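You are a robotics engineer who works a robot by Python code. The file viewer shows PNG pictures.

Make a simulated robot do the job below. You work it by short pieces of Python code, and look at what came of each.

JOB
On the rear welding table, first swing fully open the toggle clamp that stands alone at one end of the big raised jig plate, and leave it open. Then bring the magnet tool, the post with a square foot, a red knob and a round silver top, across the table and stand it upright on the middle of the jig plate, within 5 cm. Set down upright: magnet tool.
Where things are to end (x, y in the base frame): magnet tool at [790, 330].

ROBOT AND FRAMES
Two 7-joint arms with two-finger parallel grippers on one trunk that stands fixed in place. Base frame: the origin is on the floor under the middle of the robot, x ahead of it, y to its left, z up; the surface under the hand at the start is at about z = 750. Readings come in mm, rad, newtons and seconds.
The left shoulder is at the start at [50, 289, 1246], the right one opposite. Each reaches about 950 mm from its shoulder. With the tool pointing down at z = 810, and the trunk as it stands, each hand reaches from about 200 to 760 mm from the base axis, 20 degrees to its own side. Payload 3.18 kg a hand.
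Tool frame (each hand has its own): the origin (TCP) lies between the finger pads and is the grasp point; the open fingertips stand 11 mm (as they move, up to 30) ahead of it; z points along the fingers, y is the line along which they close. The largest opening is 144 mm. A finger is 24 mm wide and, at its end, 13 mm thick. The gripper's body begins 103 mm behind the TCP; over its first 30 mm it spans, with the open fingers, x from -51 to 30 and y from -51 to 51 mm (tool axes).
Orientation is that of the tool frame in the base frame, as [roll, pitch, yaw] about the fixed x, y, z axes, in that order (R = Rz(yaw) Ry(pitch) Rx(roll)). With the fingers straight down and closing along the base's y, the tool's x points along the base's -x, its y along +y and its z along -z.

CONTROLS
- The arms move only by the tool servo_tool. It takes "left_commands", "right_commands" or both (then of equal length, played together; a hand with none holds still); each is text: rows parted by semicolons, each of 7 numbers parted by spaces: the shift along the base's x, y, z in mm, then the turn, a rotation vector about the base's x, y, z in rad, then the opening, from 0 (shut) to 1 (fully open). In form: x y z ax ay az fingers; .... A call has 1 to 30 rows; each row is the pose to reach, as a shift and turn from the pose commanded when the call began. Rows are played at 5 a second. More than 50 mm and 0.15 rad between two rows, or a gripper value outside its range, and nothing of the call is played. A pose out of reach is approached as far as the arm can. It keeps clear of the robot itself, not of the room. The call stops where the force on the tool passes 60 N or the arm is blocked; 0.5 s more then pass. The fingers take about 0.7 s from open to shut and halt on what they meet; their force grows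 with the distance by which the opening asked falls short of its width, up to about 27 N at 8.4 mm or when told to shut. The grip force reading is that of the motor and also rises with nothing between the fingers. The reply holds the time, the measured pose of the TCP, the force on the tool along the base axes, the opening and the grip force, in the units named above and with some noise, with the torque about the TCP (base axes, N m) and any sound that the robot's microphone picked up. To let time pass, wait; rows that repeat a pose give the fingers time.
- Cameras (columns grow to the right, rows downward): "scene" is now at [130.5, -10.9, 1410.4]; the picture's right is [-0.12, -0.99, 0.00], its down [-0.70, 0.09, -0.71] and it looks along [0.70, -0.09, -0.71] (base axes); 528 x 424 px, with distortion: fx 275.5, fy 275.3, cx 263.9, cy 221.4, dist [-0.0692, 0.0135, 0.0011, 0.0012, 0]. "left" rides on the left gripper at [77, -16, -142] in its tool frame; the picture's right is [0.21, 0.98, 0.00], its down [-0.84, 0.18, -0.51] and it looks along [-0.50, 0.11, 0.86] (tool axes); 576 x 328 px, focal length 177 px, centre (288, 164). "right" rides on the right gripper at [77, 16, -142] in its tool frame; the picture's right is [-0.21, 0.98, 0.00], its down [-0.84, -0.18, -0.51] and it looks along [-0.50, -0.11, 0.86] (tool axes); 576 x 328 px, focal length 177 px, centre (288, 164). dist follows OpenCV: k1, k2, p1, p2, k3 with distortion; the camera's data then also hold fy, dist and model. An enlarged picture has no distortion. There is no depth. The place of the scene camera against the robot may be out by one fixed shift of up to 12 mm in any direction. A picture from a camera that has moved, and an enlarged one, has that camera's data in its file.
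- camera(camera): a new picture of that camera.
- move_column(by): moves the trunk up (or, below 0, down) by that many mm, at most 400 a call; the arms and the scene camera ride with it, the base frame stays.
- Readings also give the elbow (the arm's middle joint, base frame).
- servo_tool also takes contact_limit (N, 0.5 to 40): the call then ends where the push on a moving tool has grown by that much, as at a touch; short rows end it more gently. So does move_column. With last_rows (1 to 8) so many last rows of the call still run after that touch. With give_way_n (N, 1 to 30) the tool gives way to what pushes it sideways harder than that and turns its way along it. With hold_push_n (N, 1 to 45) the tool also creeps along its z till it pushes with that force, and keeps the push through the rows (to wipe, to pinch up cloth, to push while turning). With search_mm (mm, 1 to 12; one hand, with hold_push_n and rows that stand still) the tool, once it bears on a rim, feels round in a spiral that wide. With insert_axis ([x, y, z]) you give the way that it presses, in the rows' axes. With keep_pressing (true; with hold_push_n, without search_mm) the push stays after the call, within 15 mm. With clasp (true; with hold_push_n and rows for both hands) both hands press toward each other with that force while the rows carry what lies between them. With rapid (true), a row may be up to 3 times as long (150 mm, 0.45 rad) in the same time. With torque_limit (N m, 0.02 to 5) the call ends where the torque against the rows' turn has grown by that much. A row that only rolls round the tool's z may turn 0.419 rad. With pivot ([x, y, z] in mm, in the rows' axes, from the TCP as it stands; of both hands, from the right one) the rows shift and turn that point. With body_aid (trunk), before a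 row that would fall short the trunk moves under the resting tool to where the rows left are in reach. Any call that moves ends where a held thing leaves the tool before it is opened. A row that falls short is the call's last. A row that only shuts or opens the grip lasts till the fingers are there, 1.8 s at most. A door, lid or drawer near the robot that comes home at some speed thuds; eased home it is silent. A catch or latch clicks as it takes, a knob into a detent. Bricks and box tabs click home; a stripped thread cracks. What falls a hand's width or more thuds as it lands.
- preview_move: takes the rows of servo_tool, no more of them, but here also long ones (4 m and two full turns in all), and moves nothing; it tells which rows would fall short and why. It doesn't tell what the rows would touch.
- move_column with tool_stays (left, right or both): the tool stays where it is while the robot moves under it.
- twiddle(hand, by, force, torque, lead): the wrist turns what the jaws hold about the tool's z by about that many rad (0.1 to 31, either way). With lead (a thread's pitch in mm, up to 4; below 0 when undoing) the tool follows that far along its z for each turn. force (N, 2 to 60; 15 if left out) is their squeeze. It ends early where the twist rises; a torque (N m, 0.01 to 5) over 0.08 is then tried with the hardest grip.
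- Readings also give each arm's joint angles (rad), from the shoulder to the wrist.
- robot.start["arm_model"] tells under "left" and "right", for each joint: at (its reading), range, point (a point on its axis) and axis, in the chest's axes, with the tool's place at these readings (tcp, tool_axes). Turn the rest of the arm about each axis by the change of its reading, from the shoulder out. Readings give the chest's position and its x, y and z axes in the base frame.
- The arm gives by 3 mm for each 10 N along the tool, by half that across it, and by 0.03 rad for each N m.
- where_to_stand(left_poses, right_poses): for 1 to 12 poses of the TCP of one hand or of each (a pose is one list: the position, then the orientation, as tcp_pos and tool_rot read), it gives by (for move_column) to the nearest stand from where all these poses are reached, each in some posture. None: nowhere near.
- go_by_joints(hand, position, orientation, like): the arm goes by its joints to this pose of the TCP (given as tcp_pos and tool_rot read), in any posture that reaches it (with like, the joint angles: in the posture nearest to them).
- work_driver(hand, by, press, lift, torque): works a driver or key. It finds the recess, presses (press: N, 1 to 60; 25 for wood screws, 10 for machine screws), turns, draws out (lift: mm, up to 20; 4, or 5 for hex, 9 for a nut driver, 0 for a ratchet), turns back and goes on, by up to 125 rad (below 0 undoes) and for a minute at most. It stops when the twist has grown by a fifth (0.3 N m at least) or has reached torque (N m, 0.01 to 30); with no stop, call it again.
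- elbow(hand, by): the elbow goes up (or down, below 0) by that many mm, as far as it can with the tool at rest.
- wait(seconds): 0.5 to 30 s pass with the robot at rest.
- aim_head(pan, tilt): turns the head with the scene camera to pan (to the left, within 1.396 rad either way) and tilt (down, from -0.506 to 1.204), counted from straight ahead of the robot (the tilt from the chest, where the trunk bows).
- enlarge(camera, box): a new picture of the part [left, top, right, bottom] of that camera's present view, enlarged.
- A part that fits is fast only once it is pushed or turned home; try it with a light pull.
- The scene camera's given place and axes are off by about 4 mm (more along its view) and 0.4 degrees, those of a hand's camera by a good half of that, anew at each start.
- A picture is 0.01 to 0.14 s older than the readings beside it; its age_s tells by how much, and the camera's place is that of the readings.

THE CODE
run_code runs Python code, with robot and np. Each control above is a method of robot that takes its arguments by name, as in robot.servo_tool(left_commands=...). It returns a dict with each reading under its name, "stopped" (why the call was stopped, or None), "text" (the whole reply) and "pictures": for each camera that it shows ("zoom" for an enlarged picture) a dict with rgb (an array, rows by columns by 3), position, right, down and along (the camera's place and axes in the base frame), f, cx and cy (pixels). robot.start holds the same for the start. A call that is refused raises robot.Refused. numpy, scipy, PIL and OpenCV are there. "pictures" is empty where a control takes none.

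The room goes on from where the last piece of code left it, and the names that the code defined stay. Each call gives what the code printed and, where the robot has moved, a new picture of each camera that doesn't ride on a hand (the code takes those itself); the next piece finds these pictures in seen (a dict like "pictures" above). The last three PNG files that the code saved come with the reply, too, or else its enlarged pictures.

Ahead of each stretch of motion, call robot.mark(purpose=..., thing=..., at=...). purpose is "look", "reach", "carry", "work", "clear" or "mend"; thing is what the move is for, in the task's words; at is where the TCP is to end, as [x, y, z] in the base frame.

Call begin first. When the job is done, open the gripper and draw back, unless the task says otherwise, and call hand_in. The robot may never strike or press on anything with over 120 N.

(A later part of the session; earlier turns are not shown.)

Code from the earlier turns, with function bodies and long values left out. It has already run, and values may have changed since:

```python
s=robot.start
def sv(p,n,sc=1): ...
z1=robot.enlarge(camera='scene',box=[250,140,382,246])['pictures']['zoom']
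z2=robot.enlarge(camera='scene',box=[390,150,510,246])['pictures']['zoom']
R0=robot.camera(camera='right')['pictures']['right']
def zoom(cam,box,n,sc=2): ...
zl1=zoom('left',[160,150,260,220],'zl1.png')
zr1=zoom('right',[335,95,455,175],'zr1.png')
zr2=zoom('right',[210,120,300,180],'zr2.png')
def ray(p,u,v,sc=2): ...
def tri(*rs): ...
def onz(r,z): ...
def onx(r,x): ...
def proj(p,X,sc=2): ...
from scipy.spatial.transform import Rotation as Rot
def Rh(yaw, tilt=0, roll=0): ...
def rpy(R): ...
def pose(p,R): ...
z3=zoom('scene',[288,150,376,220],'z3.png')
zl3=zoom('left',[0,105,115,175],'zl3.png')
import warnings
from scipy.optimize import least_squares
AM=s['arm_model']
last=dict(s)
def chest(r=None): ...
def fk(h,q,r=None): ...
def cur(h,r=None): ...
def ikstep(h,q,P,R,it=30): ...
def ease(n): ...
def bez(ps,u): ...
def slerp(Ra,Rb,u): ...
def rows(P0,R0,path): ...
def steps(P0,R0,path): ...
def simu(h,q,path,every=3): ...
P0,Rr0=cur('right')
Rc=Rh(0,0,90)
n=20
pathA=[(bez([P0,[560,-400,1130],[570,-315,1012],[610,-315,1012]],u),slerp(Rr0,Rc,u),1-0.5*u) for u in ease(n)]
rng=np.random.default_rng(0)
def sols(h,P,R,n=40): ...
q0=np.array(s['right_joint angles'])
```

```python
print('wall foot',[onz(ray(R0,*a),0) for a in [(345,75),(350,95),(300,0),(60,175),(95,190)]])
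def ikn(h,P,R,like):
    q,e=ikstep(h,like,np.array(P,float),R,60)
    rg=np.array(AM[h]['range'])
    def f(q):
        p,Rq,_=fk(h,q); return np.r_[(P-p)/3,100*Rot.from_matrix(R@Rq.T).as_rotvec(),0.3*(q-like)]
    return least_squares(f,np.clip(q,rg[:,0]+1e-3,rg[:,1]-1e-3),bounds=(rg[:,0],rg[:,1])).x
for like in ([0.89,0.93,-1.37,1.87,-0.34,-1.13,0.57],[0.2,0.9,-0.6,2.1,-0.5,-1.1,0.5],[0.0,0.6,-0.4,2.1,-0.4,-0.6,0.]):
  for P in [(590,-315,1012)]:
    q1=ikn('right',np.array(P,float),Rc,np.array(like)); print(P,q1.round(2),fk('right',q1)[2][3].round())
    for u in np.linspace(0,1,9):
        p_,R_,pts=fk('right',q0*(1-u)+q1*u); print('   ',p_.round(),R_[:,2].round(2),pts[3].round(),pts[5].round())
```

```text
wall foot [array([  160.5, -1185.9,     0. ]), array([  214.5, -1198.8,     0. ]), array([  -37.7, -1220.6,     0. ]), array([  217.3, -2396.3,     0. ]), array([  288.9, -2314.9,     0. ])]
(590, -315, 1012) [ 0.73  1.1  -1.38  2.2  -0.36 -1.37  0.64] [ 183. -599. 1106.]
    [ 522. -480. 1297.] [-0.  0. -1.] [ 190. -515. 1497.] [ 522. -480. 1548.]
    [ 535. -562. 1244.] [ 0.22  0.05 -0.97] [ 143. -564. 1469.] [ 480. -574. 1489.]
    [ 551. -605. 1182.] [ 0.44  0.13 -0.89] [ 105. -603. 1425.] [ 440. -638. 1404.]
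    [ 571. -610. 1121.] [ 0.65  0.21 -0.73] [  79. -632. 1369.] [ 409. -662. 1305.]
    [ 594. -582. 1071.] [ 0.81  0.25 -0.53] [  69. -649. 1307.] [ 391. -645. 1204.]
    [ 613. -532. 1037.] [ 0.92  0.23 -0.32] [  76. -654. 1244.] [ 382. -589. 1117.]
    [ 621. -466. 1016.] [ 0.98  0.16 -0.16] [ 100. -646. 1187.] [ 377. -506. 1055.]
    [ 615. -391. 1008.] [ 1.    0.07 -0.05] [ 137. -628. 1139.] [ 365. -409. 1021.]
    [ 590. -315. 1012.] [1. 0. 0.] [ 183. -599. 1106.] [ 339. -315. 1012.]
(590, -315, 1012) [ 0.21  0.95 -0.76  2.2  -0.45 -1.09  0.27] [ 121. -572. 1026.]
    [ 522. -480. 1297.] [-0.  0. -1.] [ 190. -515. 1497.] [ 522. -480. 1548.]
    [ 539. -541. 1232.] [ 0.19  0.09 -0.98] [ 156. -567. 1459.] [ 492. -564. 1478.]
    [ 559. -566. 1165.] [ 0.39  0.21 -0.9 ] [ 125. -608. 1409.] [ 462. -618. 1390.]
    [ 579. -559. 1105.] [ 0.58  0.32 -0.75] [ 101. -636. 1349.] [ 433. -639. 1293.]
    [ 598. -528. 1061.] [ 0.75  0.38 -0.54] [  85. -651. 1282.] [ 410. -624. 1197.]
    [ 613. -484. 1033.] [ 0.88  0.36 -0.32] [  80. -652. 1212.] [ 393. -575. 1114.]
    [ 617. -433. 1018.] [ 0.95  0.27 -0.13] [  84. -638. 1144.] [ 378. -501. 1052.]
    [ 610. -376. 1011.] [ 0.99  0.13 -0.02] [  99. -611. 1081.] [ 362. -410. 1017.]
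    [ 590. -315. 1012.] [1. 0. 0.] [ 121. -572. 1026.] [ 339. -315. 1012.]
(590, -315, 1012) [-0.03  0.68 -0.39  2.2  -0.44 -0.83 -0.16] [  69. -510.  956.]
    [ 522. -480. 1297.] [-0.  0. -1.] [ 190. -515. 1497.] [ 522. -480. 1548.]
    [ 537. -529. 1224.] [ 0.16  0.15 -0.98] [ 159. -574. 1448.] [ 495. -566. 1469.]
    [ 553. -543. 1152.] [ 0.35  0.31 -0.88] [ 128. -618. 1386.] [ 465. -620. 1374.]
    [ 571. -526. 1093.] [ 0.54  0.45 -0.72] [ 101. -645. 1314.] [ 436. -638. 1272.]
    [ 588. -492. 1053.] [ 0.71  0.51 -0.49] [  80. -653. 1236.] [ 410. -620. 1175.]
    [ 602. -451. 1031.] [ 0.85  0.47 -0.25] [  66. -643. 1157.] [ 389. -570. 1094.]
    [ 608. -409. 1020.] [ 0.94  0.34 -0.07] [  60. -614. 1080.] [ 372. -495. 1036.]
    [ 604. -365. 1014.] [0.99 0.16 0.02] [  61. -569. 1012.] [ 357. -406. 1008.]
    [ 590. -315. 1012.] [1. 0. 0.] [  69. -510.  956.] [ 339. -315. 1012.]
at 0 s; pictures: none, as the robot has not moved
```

```python
HP=np.array([(x,y,z) for x in(-14,14) for y,z in[(86,11),(-86,11),(72,11),(-72,11),(100,-60),(-100,-60)]]+[(x,y,-103) for x in(-51,30) for y in(-51,51)]+[(105,y,-135) for y in (-20,50)],float)
def clr(P,R):
    X=P+HP@R.T
    dr=np.maximum(np.hypot(X[:,0]-686,X[:,1]+642)-36,0); dz=np.maximum(X[:,2]-975,0)
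    return np.hypot(dr,dz).min()
Ppre=np.array([600,-315,1012.])
for like in ([0.21,0.95,-0.76,2.2,-0.45,-1.09,0.27],[0.1,0.8,-0.55,2.2,-0.45,-1.0,0.1]):
    q1=ikn('right',Ppre,Rc,np.array(like))
    print(q1.round(2),fk('right',q1)[2][3].round(),[int(clr(*fk('right',q0*(1-u)+q1*u)[:2])) for u in np.linspace(0,1,15)])
print(rpy(Rc), np.abs(Rot.from_euler('xyz',rpy(Rc)).as_matrix()-Rc).max())
print(robot.where_to_stand(right_poses=[pose(Ppre,Rc),pose((705,-315,1012),Rc),pose((705,-165,1060),Rh(0,0,1)),pose((686,-642,915),Rh(-25,15))])['text'])
```

```text
[ 0.24  0.93 -0.76  2.18 -0.44 -1.08  0.26] [ 127. -569. 1025.] [337, 290, 248, 207, 174, 148, 132, 125, 129, 140, 142, 160, 191, 233, 277]
[ 0.11  0.83 -0.58  2.18 -0.45 -0.96  0.08] [ 103. -546.  992.] [337, 287, 242, 199, 166, 143, 130, 129, 138, 136, 142, 162, 194, 235, 277]
[-1.5707963267948966, -2.220446049250313e-16, -1.5707963267948966] 2.7755575615628914e-16
by: 0.0
at 0 s; pictures: scene
```

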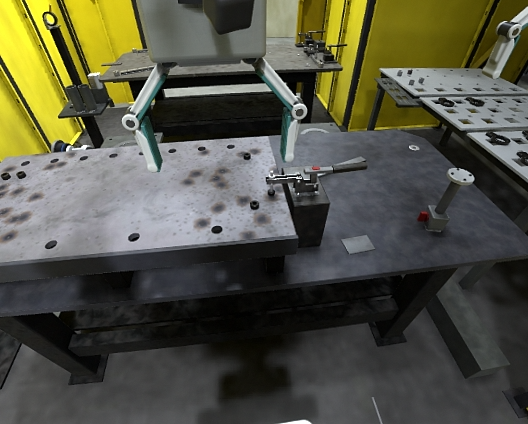

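```python
def show(r):
    global last
    last={**last,**{k:v for k,v in r.items() if k!='pictures'}}; print(r['text'])
q1=ikn('right',Ppre,Rc,np.array([0.21,0.95,-0.76,2.2,-0.45,-1.09,0.27]))
robot.mark(purpose='reach',thing='toggle clamp handle',at=[705,-315,1012])
r=robot.go_by_joints(hand='right',position=[float(a) for a in Ppre],orientation=rpy(Rc),like=[float(a) for a in q1]); show(r)
R1=robot.camera(camera='right')['pictures']['right']; sv(R1,'r1.png',2)
```

```text
clock: 5.4
left_tcp_pos: [418.7, 9.5, 1237.1]
left_tool_rot: [-3.141, 0.001, -3.138]
left_force: [0.8, 0.6, -1.2]
left_ft_torque: [-0.01, 0.01, -0.02]
left_opening: 144.2
left_grasp_force: 0.0
left_joint angles: [2.07, 0.216, -1.47, 1.648, -1.803, 2.138, -2.382]
left_elbow: [368.1, 335.3, 1421.7]
right_tcp_pos: [599.8, -315.2, 1012.1]
right_tool_rot: [-1.569, -0.003, -1.571]
right_force: [0.1, 0.4, 0.4]
right_ft_torque: [0.02, 0.02, 0.01]
right_opening: 143.9
right_grasp_force: 0.1
right_joint angles: [0.209, 0.918, -0.723, 2.18, -0.45, -1.056, 0.227]
right_elbow: [122.6, -562.5, 1016.7]
trunk travel left (down, up): [-325.0, 44.0]
chest position: [30.1, -0.5, 1246.3]
chest axes: [[1.0, 0.0, -0.0015], [0.0, 1.0, 0.0], [0.0015, 0.0, 1.0]]
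head pan, tilt: [-0.12, 0.785]
at 5 s; pictures: scene, r1.png
```

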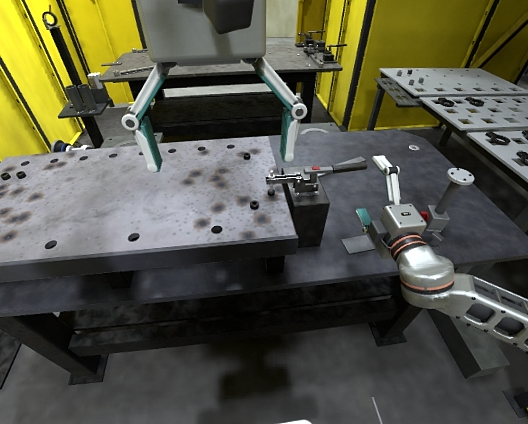

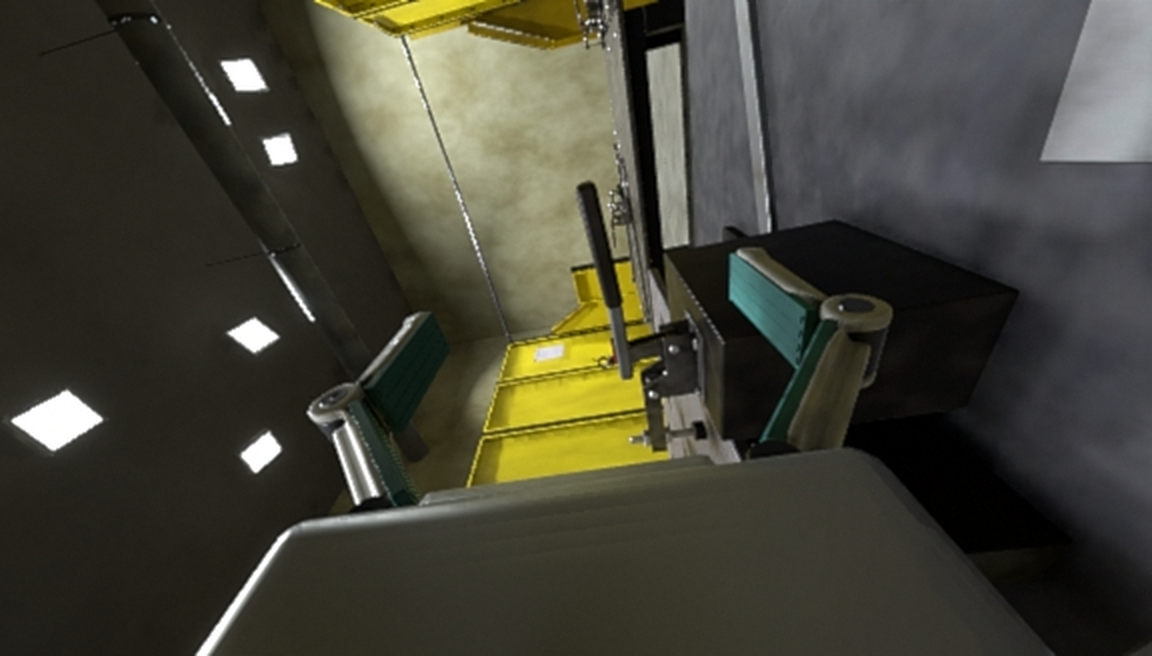

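```python
zr3=zoom('right',[270,155,380,230],'zr3.png')
zr4=zoom('right',[255,85,365,160],'zr4.png')
```

```text
zr3.png (328, 576, 3) 772.5 126.2 39.4
zr4.png (328, 576, 3) 772.5 191.8 345.5
at 5 s; pictures: zr3.png, zr4.png
```

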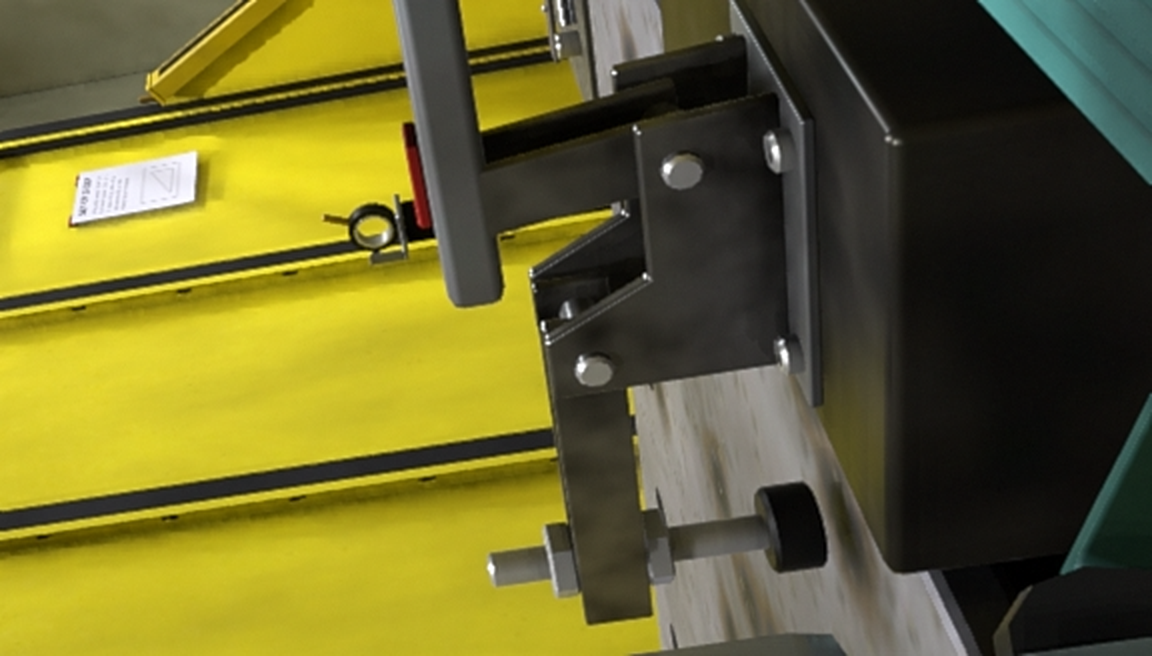

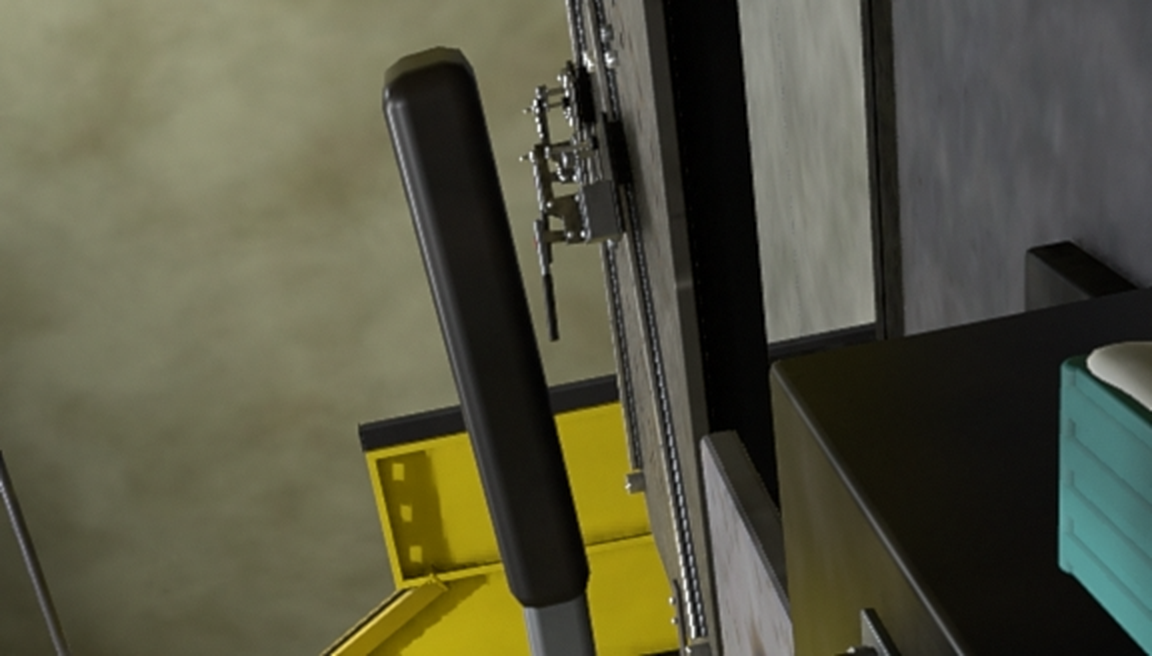

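```python
print('spindle top',tri(ray(zr3,490,569),ray(zl1,743,460),ray(zr1,959,358),ray(z1,173,258)))
print('arm pin',tri(ray(zr3,594,371),ray(zl1,540,326),ray(zr1,691,332),ray(z3,128,389)))
print('handle pin',tri(ray(zr3,683,171),ray(zl1,416,261),ray(z3,317,449)))
print('bolt1',tri(ray(zr3,782,354),ray(zl1,586,245),ray(zr1,630,281),ray(z3,116,533)))
print('bolt2',tri(ray(zr3,771,151),ray(zl1,427,217),ray(z3,329,516)))
print('block nr',tri(ray(zr3,891,140),ray(zr1,409,213),ray(z3,494,645)))
print('block fr',tri(ray(zr4,776,366),ray(zr1,393,616),ray(z3,298,202)))
print('handle end centre',tri(ray(zr4,427,66),ray(zr1,177,497),ray(z3,936,196)))
for x in (692,696):
  print(x,'grip end near top/bottom',onx(ray(zr4,386,100),x),onx(ray(zr4,477,88),x),'grip start',onx(ray(zr4,512,597),x),onx(ray(zr4,588,585),x))
print('scene: grip near-top edge', [onz(ray(z3,*a),1017) for a in [(545,238),(935,190)]],'far top',[onz(ray(z3,*a),1018) for a in [(528,199),(915,151)]])
print('r0: grip end top', [onz(ray(zr1,*a),1018) for a in [(184,482),(184,529),(335,455),(378,495)]])
```

```text
spindle top (array([ 709.9, -102.3, 1001.6]), [3.3, 1.3, 3.8, 3.2])
arm pin (array([ 695.7, -171.9,  973.9]), [3.2, 1.9, 3.3, 3.0])
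handle pin (array([ 697.5, -218.9,  951.8]), [1.5, 2.1, 2.9])
bolt1 (array([ 691. , -172.1,  936.9]), [3.1, 1.7, 3.3, 3.0])
bolt2 (array([ 692.5, -222.7,  936.1]), [0.8, 2.4, 2.9])
block nr (array([ 651.1, -248.6,  930.2]), [2.9, 3.3, 2.3])
block fr (array([ 827. , -248.3,  929.2]), [3.4, 3.7, 3.7])
handle end centre (array([ 708. , -353.1, 1000.4]), [3.6, 3.6, 4.2])
692 grip end near top/bottom [ 692.  -353.7 1003.6] [ 692.  -352.6  990.5] grip start [ 692. -271.  999.] [ 692.  -270.6  986.1]
696 grip end near top/bottom [ 696.  -353.  1003.8] [ 696.  -351.9  990.5] grip start [ 696.  -269.   999.1] [ 696.  -268.6  985.9]
scene: grip near-top edge [array([ 685.6, -255.3, 1017. ]), array([ 693.2, -344.4, 1017. ])] far top [array([ 698.9, -255.4, 1018. ]), array([ 706.9, -345.1, 1018. ])]
r0: grip end top [array([ 690.6, -352. , 1018. ]), array([ 708.4, -352.7, 1018. ]), array([ 690.8, -303.8, 1018. ]), array([ 708.7, -289.8, 1018. ])]
at 5 s; pictures: none, as the robot has not moved
```

```python
OBS={
'spindle':[('r',zr3,490,569),('l',zl1,743,460),('r',zr1,959,358),('s',z1,173,258)],
'armpin':[('r',zr3,594,371),('l',zl1,540,326),('r',zr1,691,332),('s',z3,128,389)],
'hpin':[('r',zr3,683,171),('l',zl1,416,261),('s',z3,317,449)],
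'bolt1':[('r',zr3,782,354),('l',zl1,586,245),('r',zr1,630,281),('s',z3,116,533)],
'bolt2':[('r',zr3,771,151),('l',zl1,427,217),('s',z3,329,516)],
'bnr':[('r',zr3,891,140),('r',zr1,409,213),('s',z3,494,645)],
'bfr':[('r',zr4,776,366),('r',zr1,393,616),('s',z3,298,202)],
'bnl':[('r',zr3,893,568),('s',z3,77,678),('l',zl1,652,139),('r',zr1,686,156)],
'hend':[('r',zr4,427,66),('r',zr1,177,497),('s',z3,936,196)],
'bush':[('s',z1,37,508),('l',zl1,965,252),('r',zr1,994,150)],
'm1':[('s',z2,644,277),('r',zr2,474,389),('l',zl3,141,336)],
'm2':[('s',z2,535,228),('r',zr2,572,472),('l',zl3,280,451)],
'm3':[('s',z2,585,190),('r',zr2,489,545),('l',zl3,186,488)],
'm4':[('s',z2,692,238),('r',zr2,391,465),('l',zl3,46,375)],
'ftnl':[('s',z2,373,600),('r',zr2,636,178),('l',zl3,795,187)],
'fbnl':[('s',z2,308,703),('r',zr2,652,117),('l',zl3,948,142)],
'fbnr':[('s',z2,432,712),('r',zr2,524,113),('l',zl3,803,82)],
'bbnr':[('r',R1,1019,291),('r',zr1,246,100)],
}
def corr(p,e):
    B=np.column_stack([p['right'],p['down'],p['along']])
    B2=B@Rot.from_rotvec(e[3:6]).as_matrix(); q=dict(p)
    q['position']=p['position']+B@e[:3]; q['right'],q['down'],q['along']=B2.T
    return q
def BA(OBS,level=[('bnr','bfr'),('bnr','bnl'),('bolt1','bolt2'),('m1','m3'),('m2','m4'),('fbnl','bbnr')]):
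    names=list(OBS); X0=np.array([tri(*[ray(o[1],o[2],o[3]) for o in OBS[n]])[0] for n in names])
    sig={'s':[7]*3+[.006]*3,'l':[2]*3+[.0035]*3,'r':[2]*3+[.0035]*3}; ci={'s':0,'l':6,'r':12}
    def f(v):
        X=v[18:].reshape(-1,3); res=[v[ci[c]:ci[c]+6]/sig[c] for c in 'slr']
        for n,x in zip(names,X):
            for c,p,u,w in OBS[n]:
                o,d=ray(corr(p,v[ci[c]:ci[c]+6]),u,w); res.append(np.cross(x-o,d)/0.8)
        for a,b in level: res.append([(X[names.index(a),2]-X[names.index(b),2])/1.0])
        return np.concatenate(res)
    o=least_squares(f,np.r_[np.zeros(18),X0.ravel()]); v=o.x
    print('cost',o.cost)
    return {c:v[ci[c]:ci[c]+6] for c in ci},dict(zip(names,v[18:].reshape(-1,3)))
E,X=BA(OBS)
for c in E: print(c,E[c][:3].round(1),np.degrees(E[c][3:]).round(2))
for n in X: print(n,X[n].round(1))
c4=corr(zr4,E['r']); c3=corr(zr3,E['r'])
x=X['hend'][0]-8
print('grip end near top/bottom',onx(ray(c4,386,100),x),onx(ray(c4,477,88),x),'grip start',onx(ray(c4,512,597),x),onx(ray(c4,588,585),x))
print('arm bottom edge',onx(ray(c3,628,395),x),onx(ray(c3,652,615),x))
```

```text
cost 13.786963711218645
s [-5.3  2.6  1.4] [0.01 0.28 0.07]
l [-0.2  1.9  1.7] [-0.03  0.28 -0.14]
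r [-2.1  2.1 -1.4] [-0.17 -0.01 -0.03]
spindle [ 710.6 -100.  1001.7]
armpin [ 697.  -169.7  973.5]
hpin [ 697.  -215.5  952.5]
bolt1 [ 692.5 -169.9  936.3]
bolt2 [ 692.3 -219.4  936.6]
bnr [ 652.2 -247.3  929.3]
bfr [ 828.4 -247.5  929.2]
bnl [ 652.  -152.3  929.2]
hend [ 709.2 -352.8 1000.5]
bush [670.3 -50.1 934.2]
m1 [ 667.6 -643.6  963.6]
m2 [ 699.2 -625.   963.4]
m3 [ 718.  -656.4  963.7]
m4 [ 686.4 -675.   963.6]
ftnl [ 669.7 -618.7  813.1]
fbnl [ 670.7 -620.3  753. ]
fbnr [ 658.3 -666.   754.1]
bbnr [ 652.8 -248.2  752.9]
grip end near top/bottom [ 701.2 -350.4 1006.5] [ 701.2 -349.3  992.8] grip start [ 701.2 -263.5 1001.7] [ 701.2 -263.1  988.1]
arm bottom edge [ 701.2 -157.3  966.7] [701.2 -88.1 966.9]
at 5 s; pictures: none, as the robot has not moved
```

```python
CMD={'right':(Ppre.copy(),Rc.copy()),'left':cur('left')}
def go(hand,path,**kw):
    P0,R0=CMD[hand]
    print('steps',steps(P0,R0,path))
    r=robot.servo_tool(**{hand+'_commands':rows(P0,R0,path)},**kw)
    global last
    last={**last,**{k:v for k,v in r.items() if k!='pictures'}}
    CMD[hand]=(np.array(path[-1][0],float),path[-1][1]) if not r['stopped'] else cur(hand)
    other='left' if hand=='right' else 'right'
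    print('\n'.join(l for l in r['text'].split('\n') if not l.startswith((other,'chest','trunk','head')))); print('stopped:',r['stopped'])
    return r
G=np.array([709.5,-334,998.8]); RG=Rh(0,0,87)
robot.mark(purpose='reach',thing='toggle clamp handle',at=[float(a) for a in G])
path=[(bez([Ppre,[650,-334,999],G],u),slerp(Rc,RG,u*1.3),1-0.7*min(1,u*1.1)) for u in ease(7)]
r=go('right',path)
R2=robot.camera(camera='right')['pictures']['right']; sv(R2,'r2.png',2)
z4=zoom('scene',[280,135,412,241],'z4.png')
```

```text
steps (np.float64(25.262298048534742), 0.01536446586963947)
clock: 7.3
right_tcp_pos: [708.3, -333.3, 998.7]
right_tool_rot: [-1.567, -0.05, -1.575]
right_force: [-0.6, 0.0, -0.3]
right_ft_torque: [0.01, -0.01, -0.01]
right_opening: 43.1
right_grasp_force: 0.1
right_joint angles: [0.469, 0.81, -0.808, 1.82, -0.473, -0.845, 0.175]
right_elbow: [189.7, -536.8, 1017.9]
right joints allow a turn about the tool's z of: [4.014, -4.363]
stopped: None
z4.png (425, 528, 3) 1072.4 -62.9 346.6
at 7 s; pictures: scene, r2.png, z4.png
```

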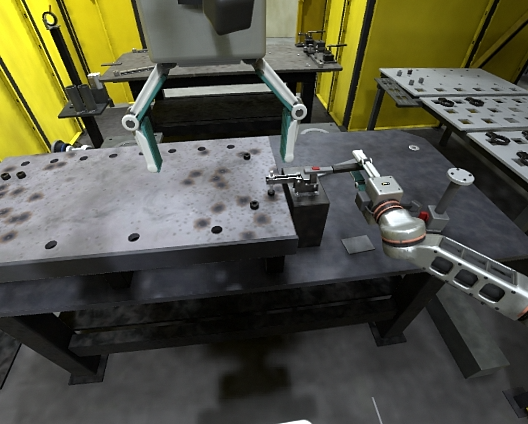

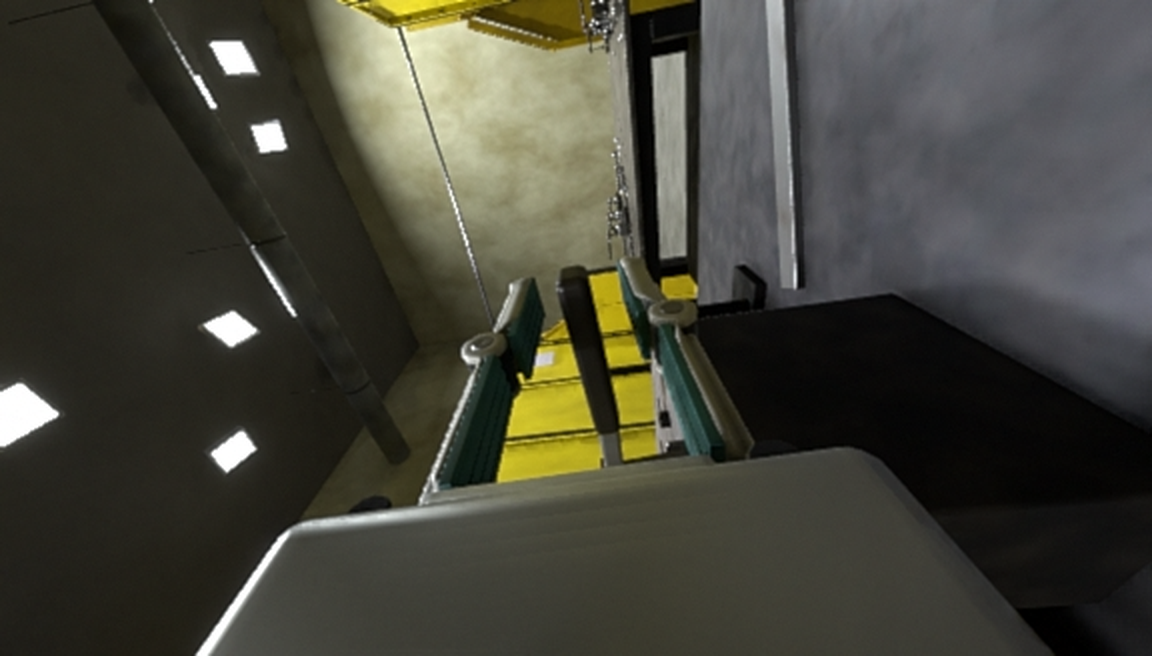

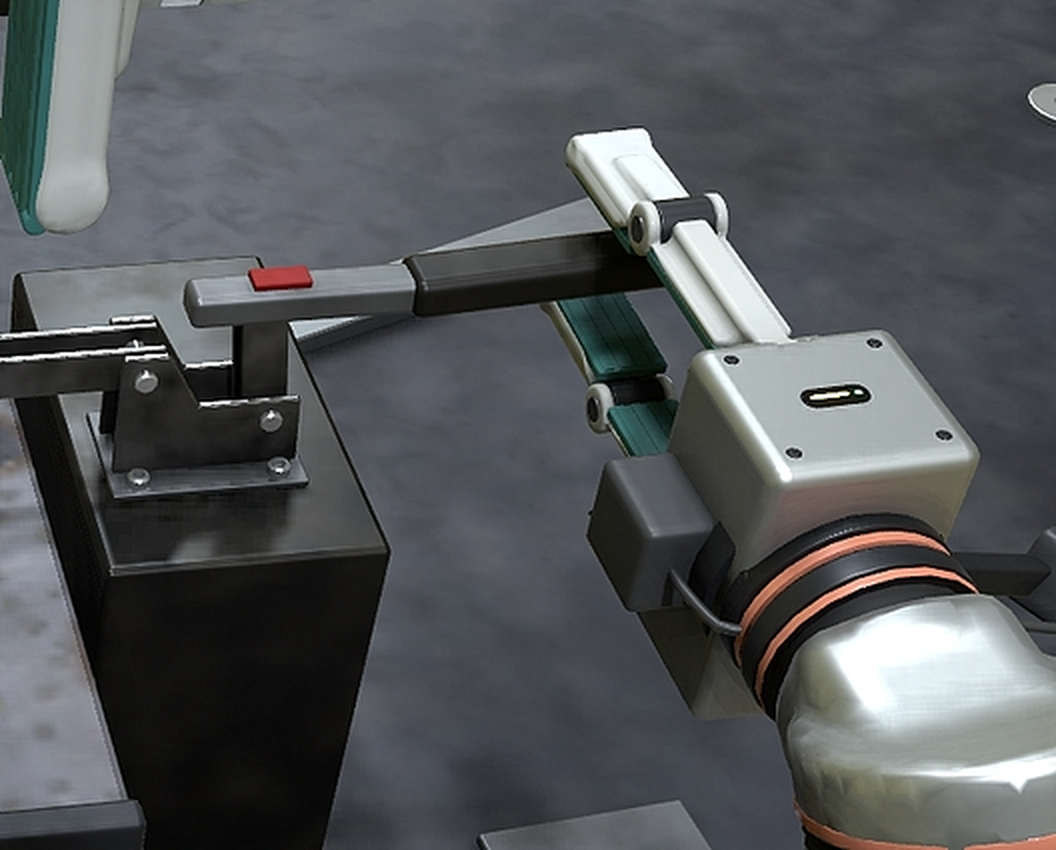

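```python
G=np.array([709.5,-334,999.8])
r=go('right',[(G,RG,0)])
PIV=np.array([709.5,-216.5,952.])
def arc(a):
    Q=Rot.from_rotvec([-np.radians(a),0,0]).as_matrix()
    return PIV+Q@(G-PIV),Q@RG
if np.linalg.norm(r['right_force'])<25 and 8<r['right_opening']<20:
    robot.mark(purpose='work',thing='toggle clamp',at=[float(a) for a in arc(40)[0]])
    r=go('right',[(*arc(a),0) for a in np.arange(4,41,4)],contact_limit=38)
z5=zoom('scene',[250,115,382,221],'z5.png')
```

```text
steps (np.float64(1.0), 5.594630136505605e-19)
clock: 8.7
right_tcp_pos: [711.0, -333.1, 997.7]
right_tool_rot: [-1.57, -0.061, -1.573]
right_force: [-0.7, 0.2, 0.0]
right_ft_torque: [-0.39, 0.01, 0.11]
right_opening: 14.4
right_grasp_force: 26.7
right_joint angles: [0.475, 0.813, -0.813, 1.819, -0.464, -0.845, 0.162]
right_elbow: [192.0, -537.0, 1020.0]
right joints allow a turn about the tool's z of: [4.014, -4.363]
stopped: None
steps (np.float64(8.854048396597488), 0.06981317007977324)
clock: 12.8
right_tcp_pos: [709.9, -276.0, 1062.7]
right_tool_rot: [-1.579, -0.759, -1.568]
right_force: [-0.6, 0.4, -10.0]
right_ft_torque: [-0.36, 0.11, 0.01]
right_opening: 14.4
right_grasp_force: 26.7
right_joint angles: [0.738, 0.813, -1.038, 1.944, -0.18, -1.131, -0.546]
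right_elbow: [242.9, -533.6, 1055.2]
right joints allow a turn about the tool's z of: [3.84, -3.491]
stopped: None
z5.png (425, 528, 3) 1078.2 55.4 426.3
at 13 s; pictures: scene, z5.png
```

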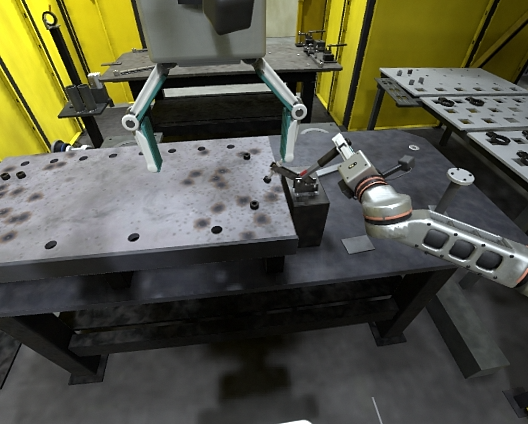

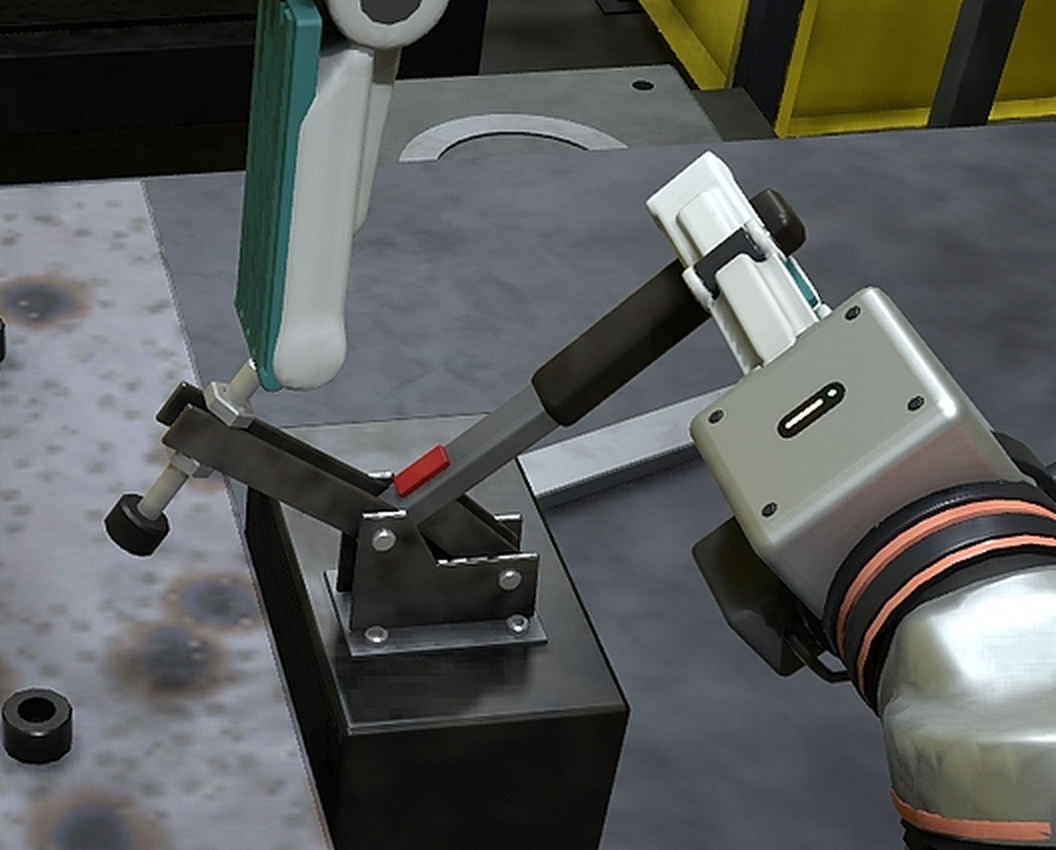

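```python
def arc2(a):
    P,R=arc(a); v=P-PIV; n=np.linalg.norm(v)
    return PIV+v*(n-min(2.5,(a-40)*0.08))/n,R
def ang(r):
    P=np.array(r['right_tcp_pos'])-PIV; v=G-PIV
    a=np.degrees(np.arctan2(P[2],-P[1])-np.arctan2(v[2],-v[1])); u=P[1:]/np.linalg.norm(P[1:]); F=np.array(r['right_force'])[1:]
    print('angle %.1f radius %.1f Frad %.1f Ftan %.1f'%(a,np.linalg.norm(P[1:]),F@u,F@np.array([u[1],-u[0]])))
    return a
robot.mark(purpose='work',thing='toggle clamp',at=[float(a) for a in arc2(70)[0]])
r=go('right',[(*arc2(a),0) for a in np.arange(43,71,3)],contact_limit=14); ang(r)
z6=zoom('scene',[250,105,382,211],'z6.png')
```

```text
steps (np.float64(6.639180212185179), 0.05235987755983002)
clock: 15.4
right_tcp_pos: [710.6, -245.4, 1075.1]
right_tool_rot: [-1.572, -1.024, -1.584]
right_force: [0.4, -5.1, -8.0]
right_ft_torque: [-0.06, 0.27, 0.08]
right_opening: 14.4
right_grasp_force: 26.9
right_joint angles: [0.831, 0.761, -1.134, 1.951, -0.127, -1.257, -0.766]
right_elbow: [265.0, -518.8, 1065.8]
right joints allow a turn about the tool's z of: [3.84, -3.316]
stopped in row 8 (right hand): the force on the tool changed by as much as was asked; the commanded pose now lies on the row's line, as far along as the tool got
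stopped: stopped in row 8 (right hand): the force on the tool changed by as much as was asked; the commanded pose now lies on the row's line, as far along as the tool got
angle 54.7 radius 126.4 Frad -6.6 Ftan -6.8
z6.png (425, 528, 3) 1072.7 56.1 465.3
at 15 s; pictures: scene, z6.png
```

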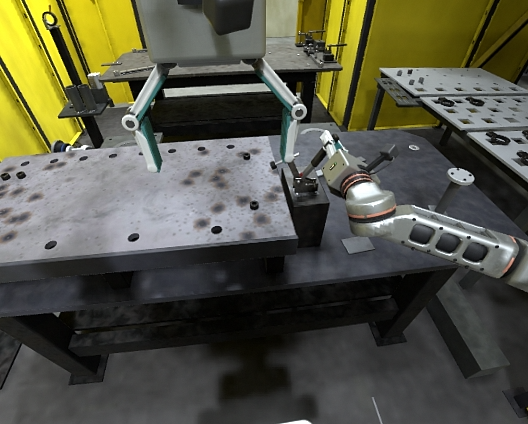

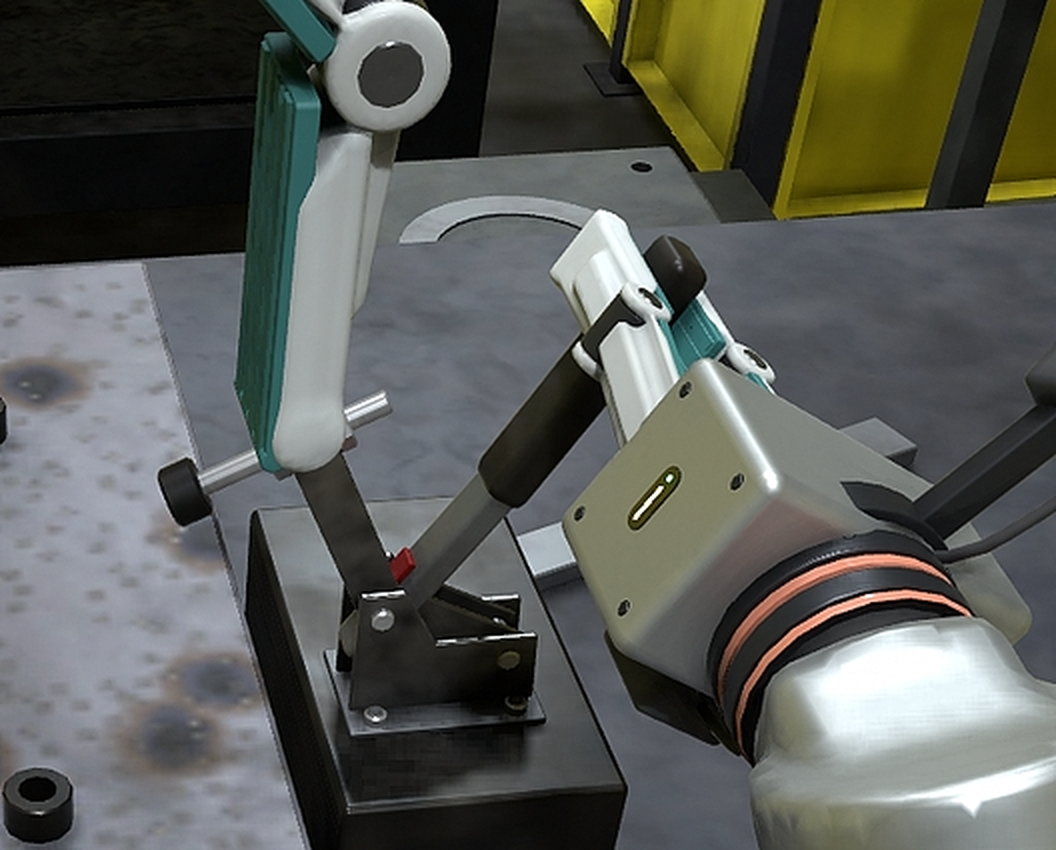

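```python
def angs(z,arm,hd):
    c=corr(z,E['s'])
    a,b=[onx(ray(c,*u),709.5) for u in arm]; print('spindle',a,b,'arm angle',np.degrees(np.arctan2(a[1]-b[1],b[2]-a[2])))
    a,b=[onx(ray(c,*u),701) for u in hd]; print('handle',a,b,np.degrees(np.arctan2(b[2]-a[2],a[1]-b[1])))
angs(z1,[(168,428),(173,258)],[(662,270),(928,238)])
angs(z5,[(136,525),(250,368)],[(562,425),(710,315)])
angs(z6,[(185,491),(385,402)],[(508,505),(603,408)])
z7=zoom('scene',[262,135,350,205],'z7.png')
R3=robot.camera(camera='right')['pictures']['right']; sv(R3,'r3.png',2)
```

```text
spindle [709.5 -99.5 932.2] [ 709.5  -99.6 1002.6] arm angle 0.08138599570747723
handle [ 701.  -262.4  990.1] [ 701.  -353.   995.3] 3.2848956124537603
spindle [709.5 -88.1 977.3] [ 709.5 -123.7 1034.9] arm angle 31.718368554307975
handle [ 701.  -226.1 1011. ] [ 701.  -268.  1048.4] 41.75214642919065
spindle [ 709.5 -103.5 1021. ] [ 709.5 -166.3 1048.8] arm angle 66.12221791153824
handle [ 701.  -208.6 1012.8] [ 701.  -234.7 1046.7] 52.406912128495314
z7.png (425, 528, 3) 1632.1 11.4 520.6
at 15 s; pictures: z7.png, r3.png
```

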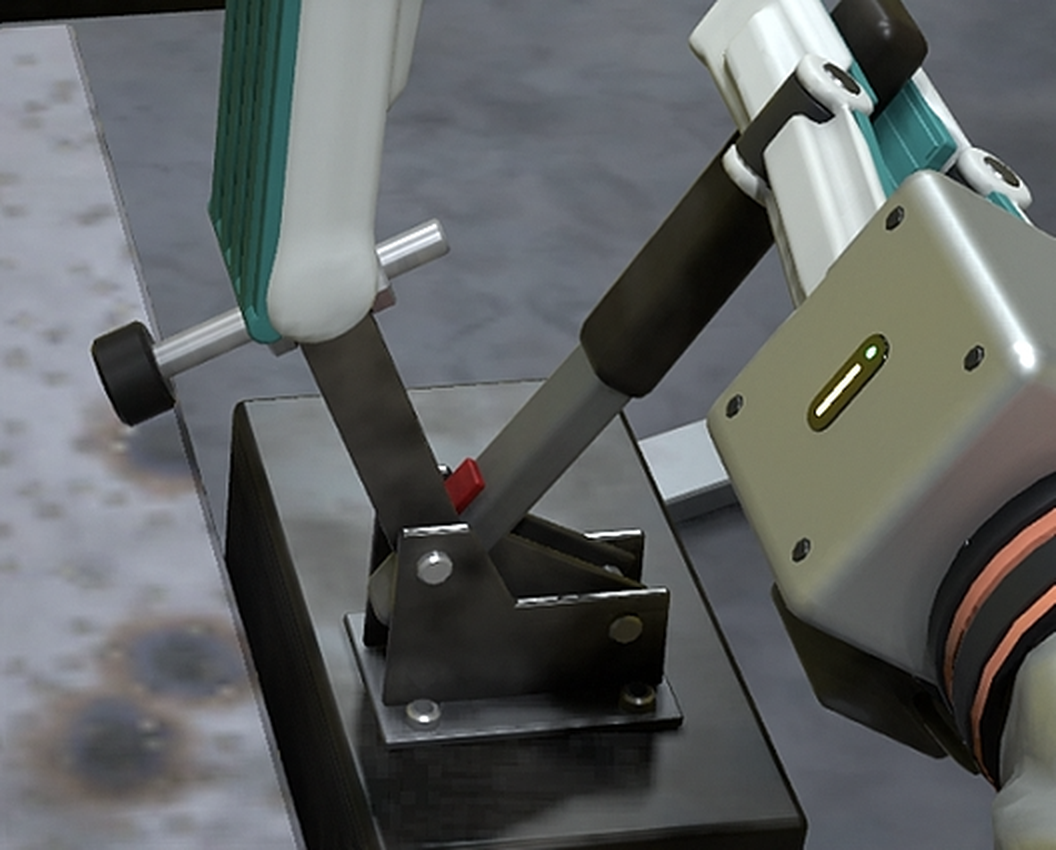

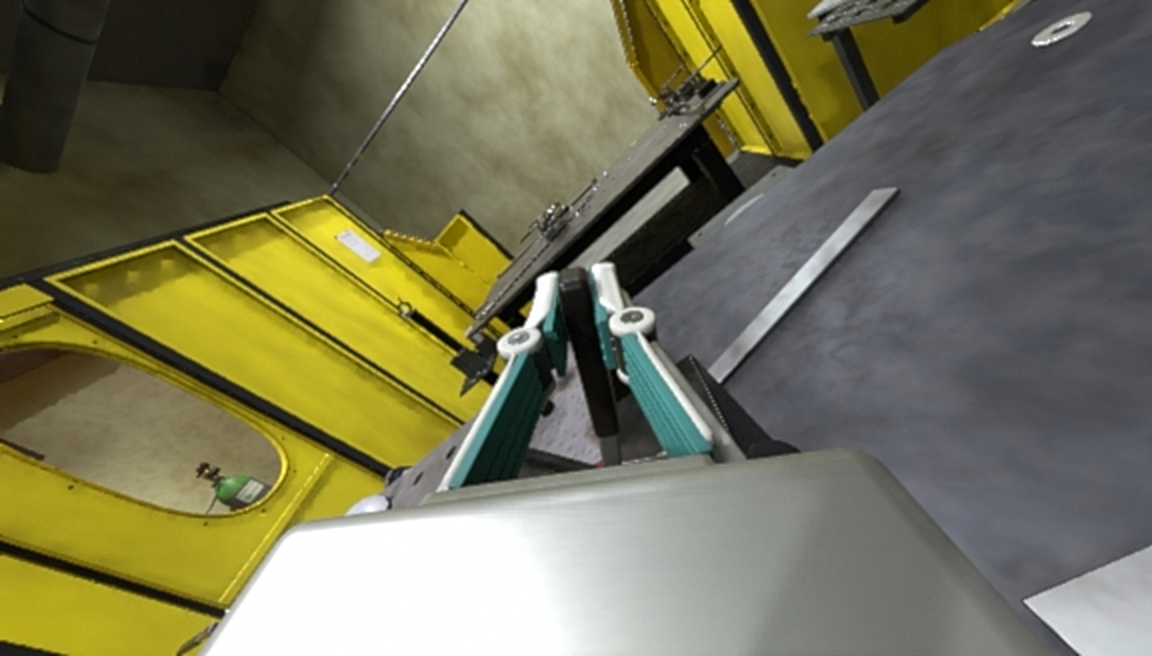

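```python
robot.mark(purpose='work',thing='toggle clamp',at=[float(a) for a in arc2(59)[0]])
r=go('right',[(*arc2(a),0) for a in (56,57.2,58.2,59)]); ang(r)
z8=zoom('scene',[262,135,350,205],'z8.png')
```

```text
steps (np.float64(3.2829611527118603), 0.020943951023932095)
clock: 16.5
right_tcp_pos: [710.6, -245.3, 1074.9]
right_tool_rot: [-1.566, -1.057, -1.586]
right_force: [-1.9, -20.3, -10.5]
right_ft_torque: [0.77, 0.12, -0.23]
right_opening: 15.1
right_grasp_force: 26.6
right_joint angles: [0.838, 0.761, -1.145, 1.95, -0.133, -1.257, -0.792]
right_elbow: [270.0, -519.1, 1068.6]
right joints allow a turn about the tool's z of: [3.84, -3.316]
stopped: None
angle 54.7 radius 126.2 Frad -5.6 Ftan -22.2
z8.png (425, 528, 3) 1632.1 11.4 520.6
at 16 s; pictures: scene, z8.png
```

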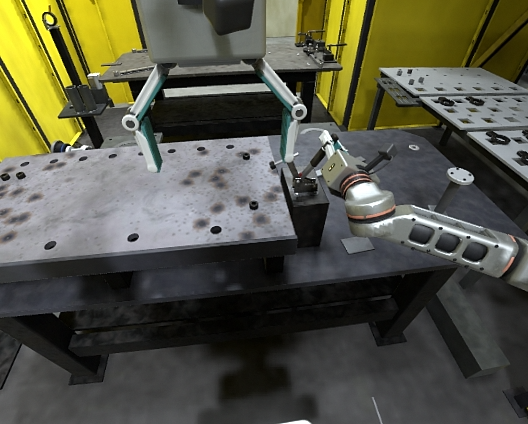

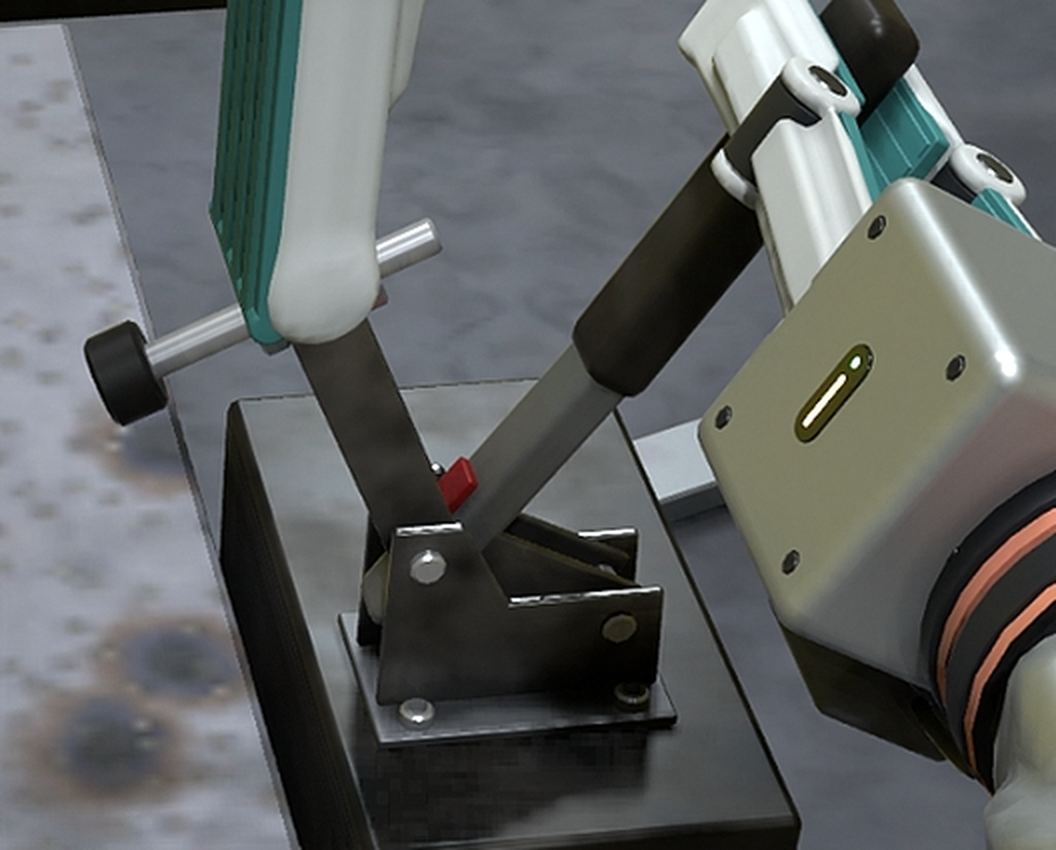

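```python
Pa,Ra=arc2(56)
Pb=Pa+np.array([-80,-4,0])
robot.mark(purpose='clear',thing='toggle clamp',at=[float(a) for a in Pb])
path=[(Pa,Ra,0),(Pa,Ra,0.32)]+[(Pa+(Pb-Pa)*u,Ra,0.32) for u in (0.15,0.42,0.75,1)]
r=go('right',path)
z9=zoom('scene',[262,135,350,205],'z9.png')
R4=robot.camera(camera='right')['pictures']['right']; sv(R4,'r4.png',2)
```

```text
steps (np.float64(26.432979400741015), 0.052359877559830015)
clock: 19.0
right_tcp_pos: [626.9, -243.4, 1075.7]
right_tool_rot: [-1.579, -1.038, -1.558]
right_force: [0.1, -0.7, 0.1]
right_ft_torque: [0.04, 0.0, 0.03]
right_opening: 46.3
right_grasp_force: 0.0
right_joint angles: [0.707, 0.866, -1.126, 2.211, -0.129, -1.405, -0.747]
right_elbow: [229.3, -546.2, 1060.1]
right joints allow a turn about the tool's z of: [4.189, -3.316]
stopped: None
z9.png (425, 528, 3) 1632.1 11.4 520.6
at 19 s; pictures: scene, z9.png, r4.png
```

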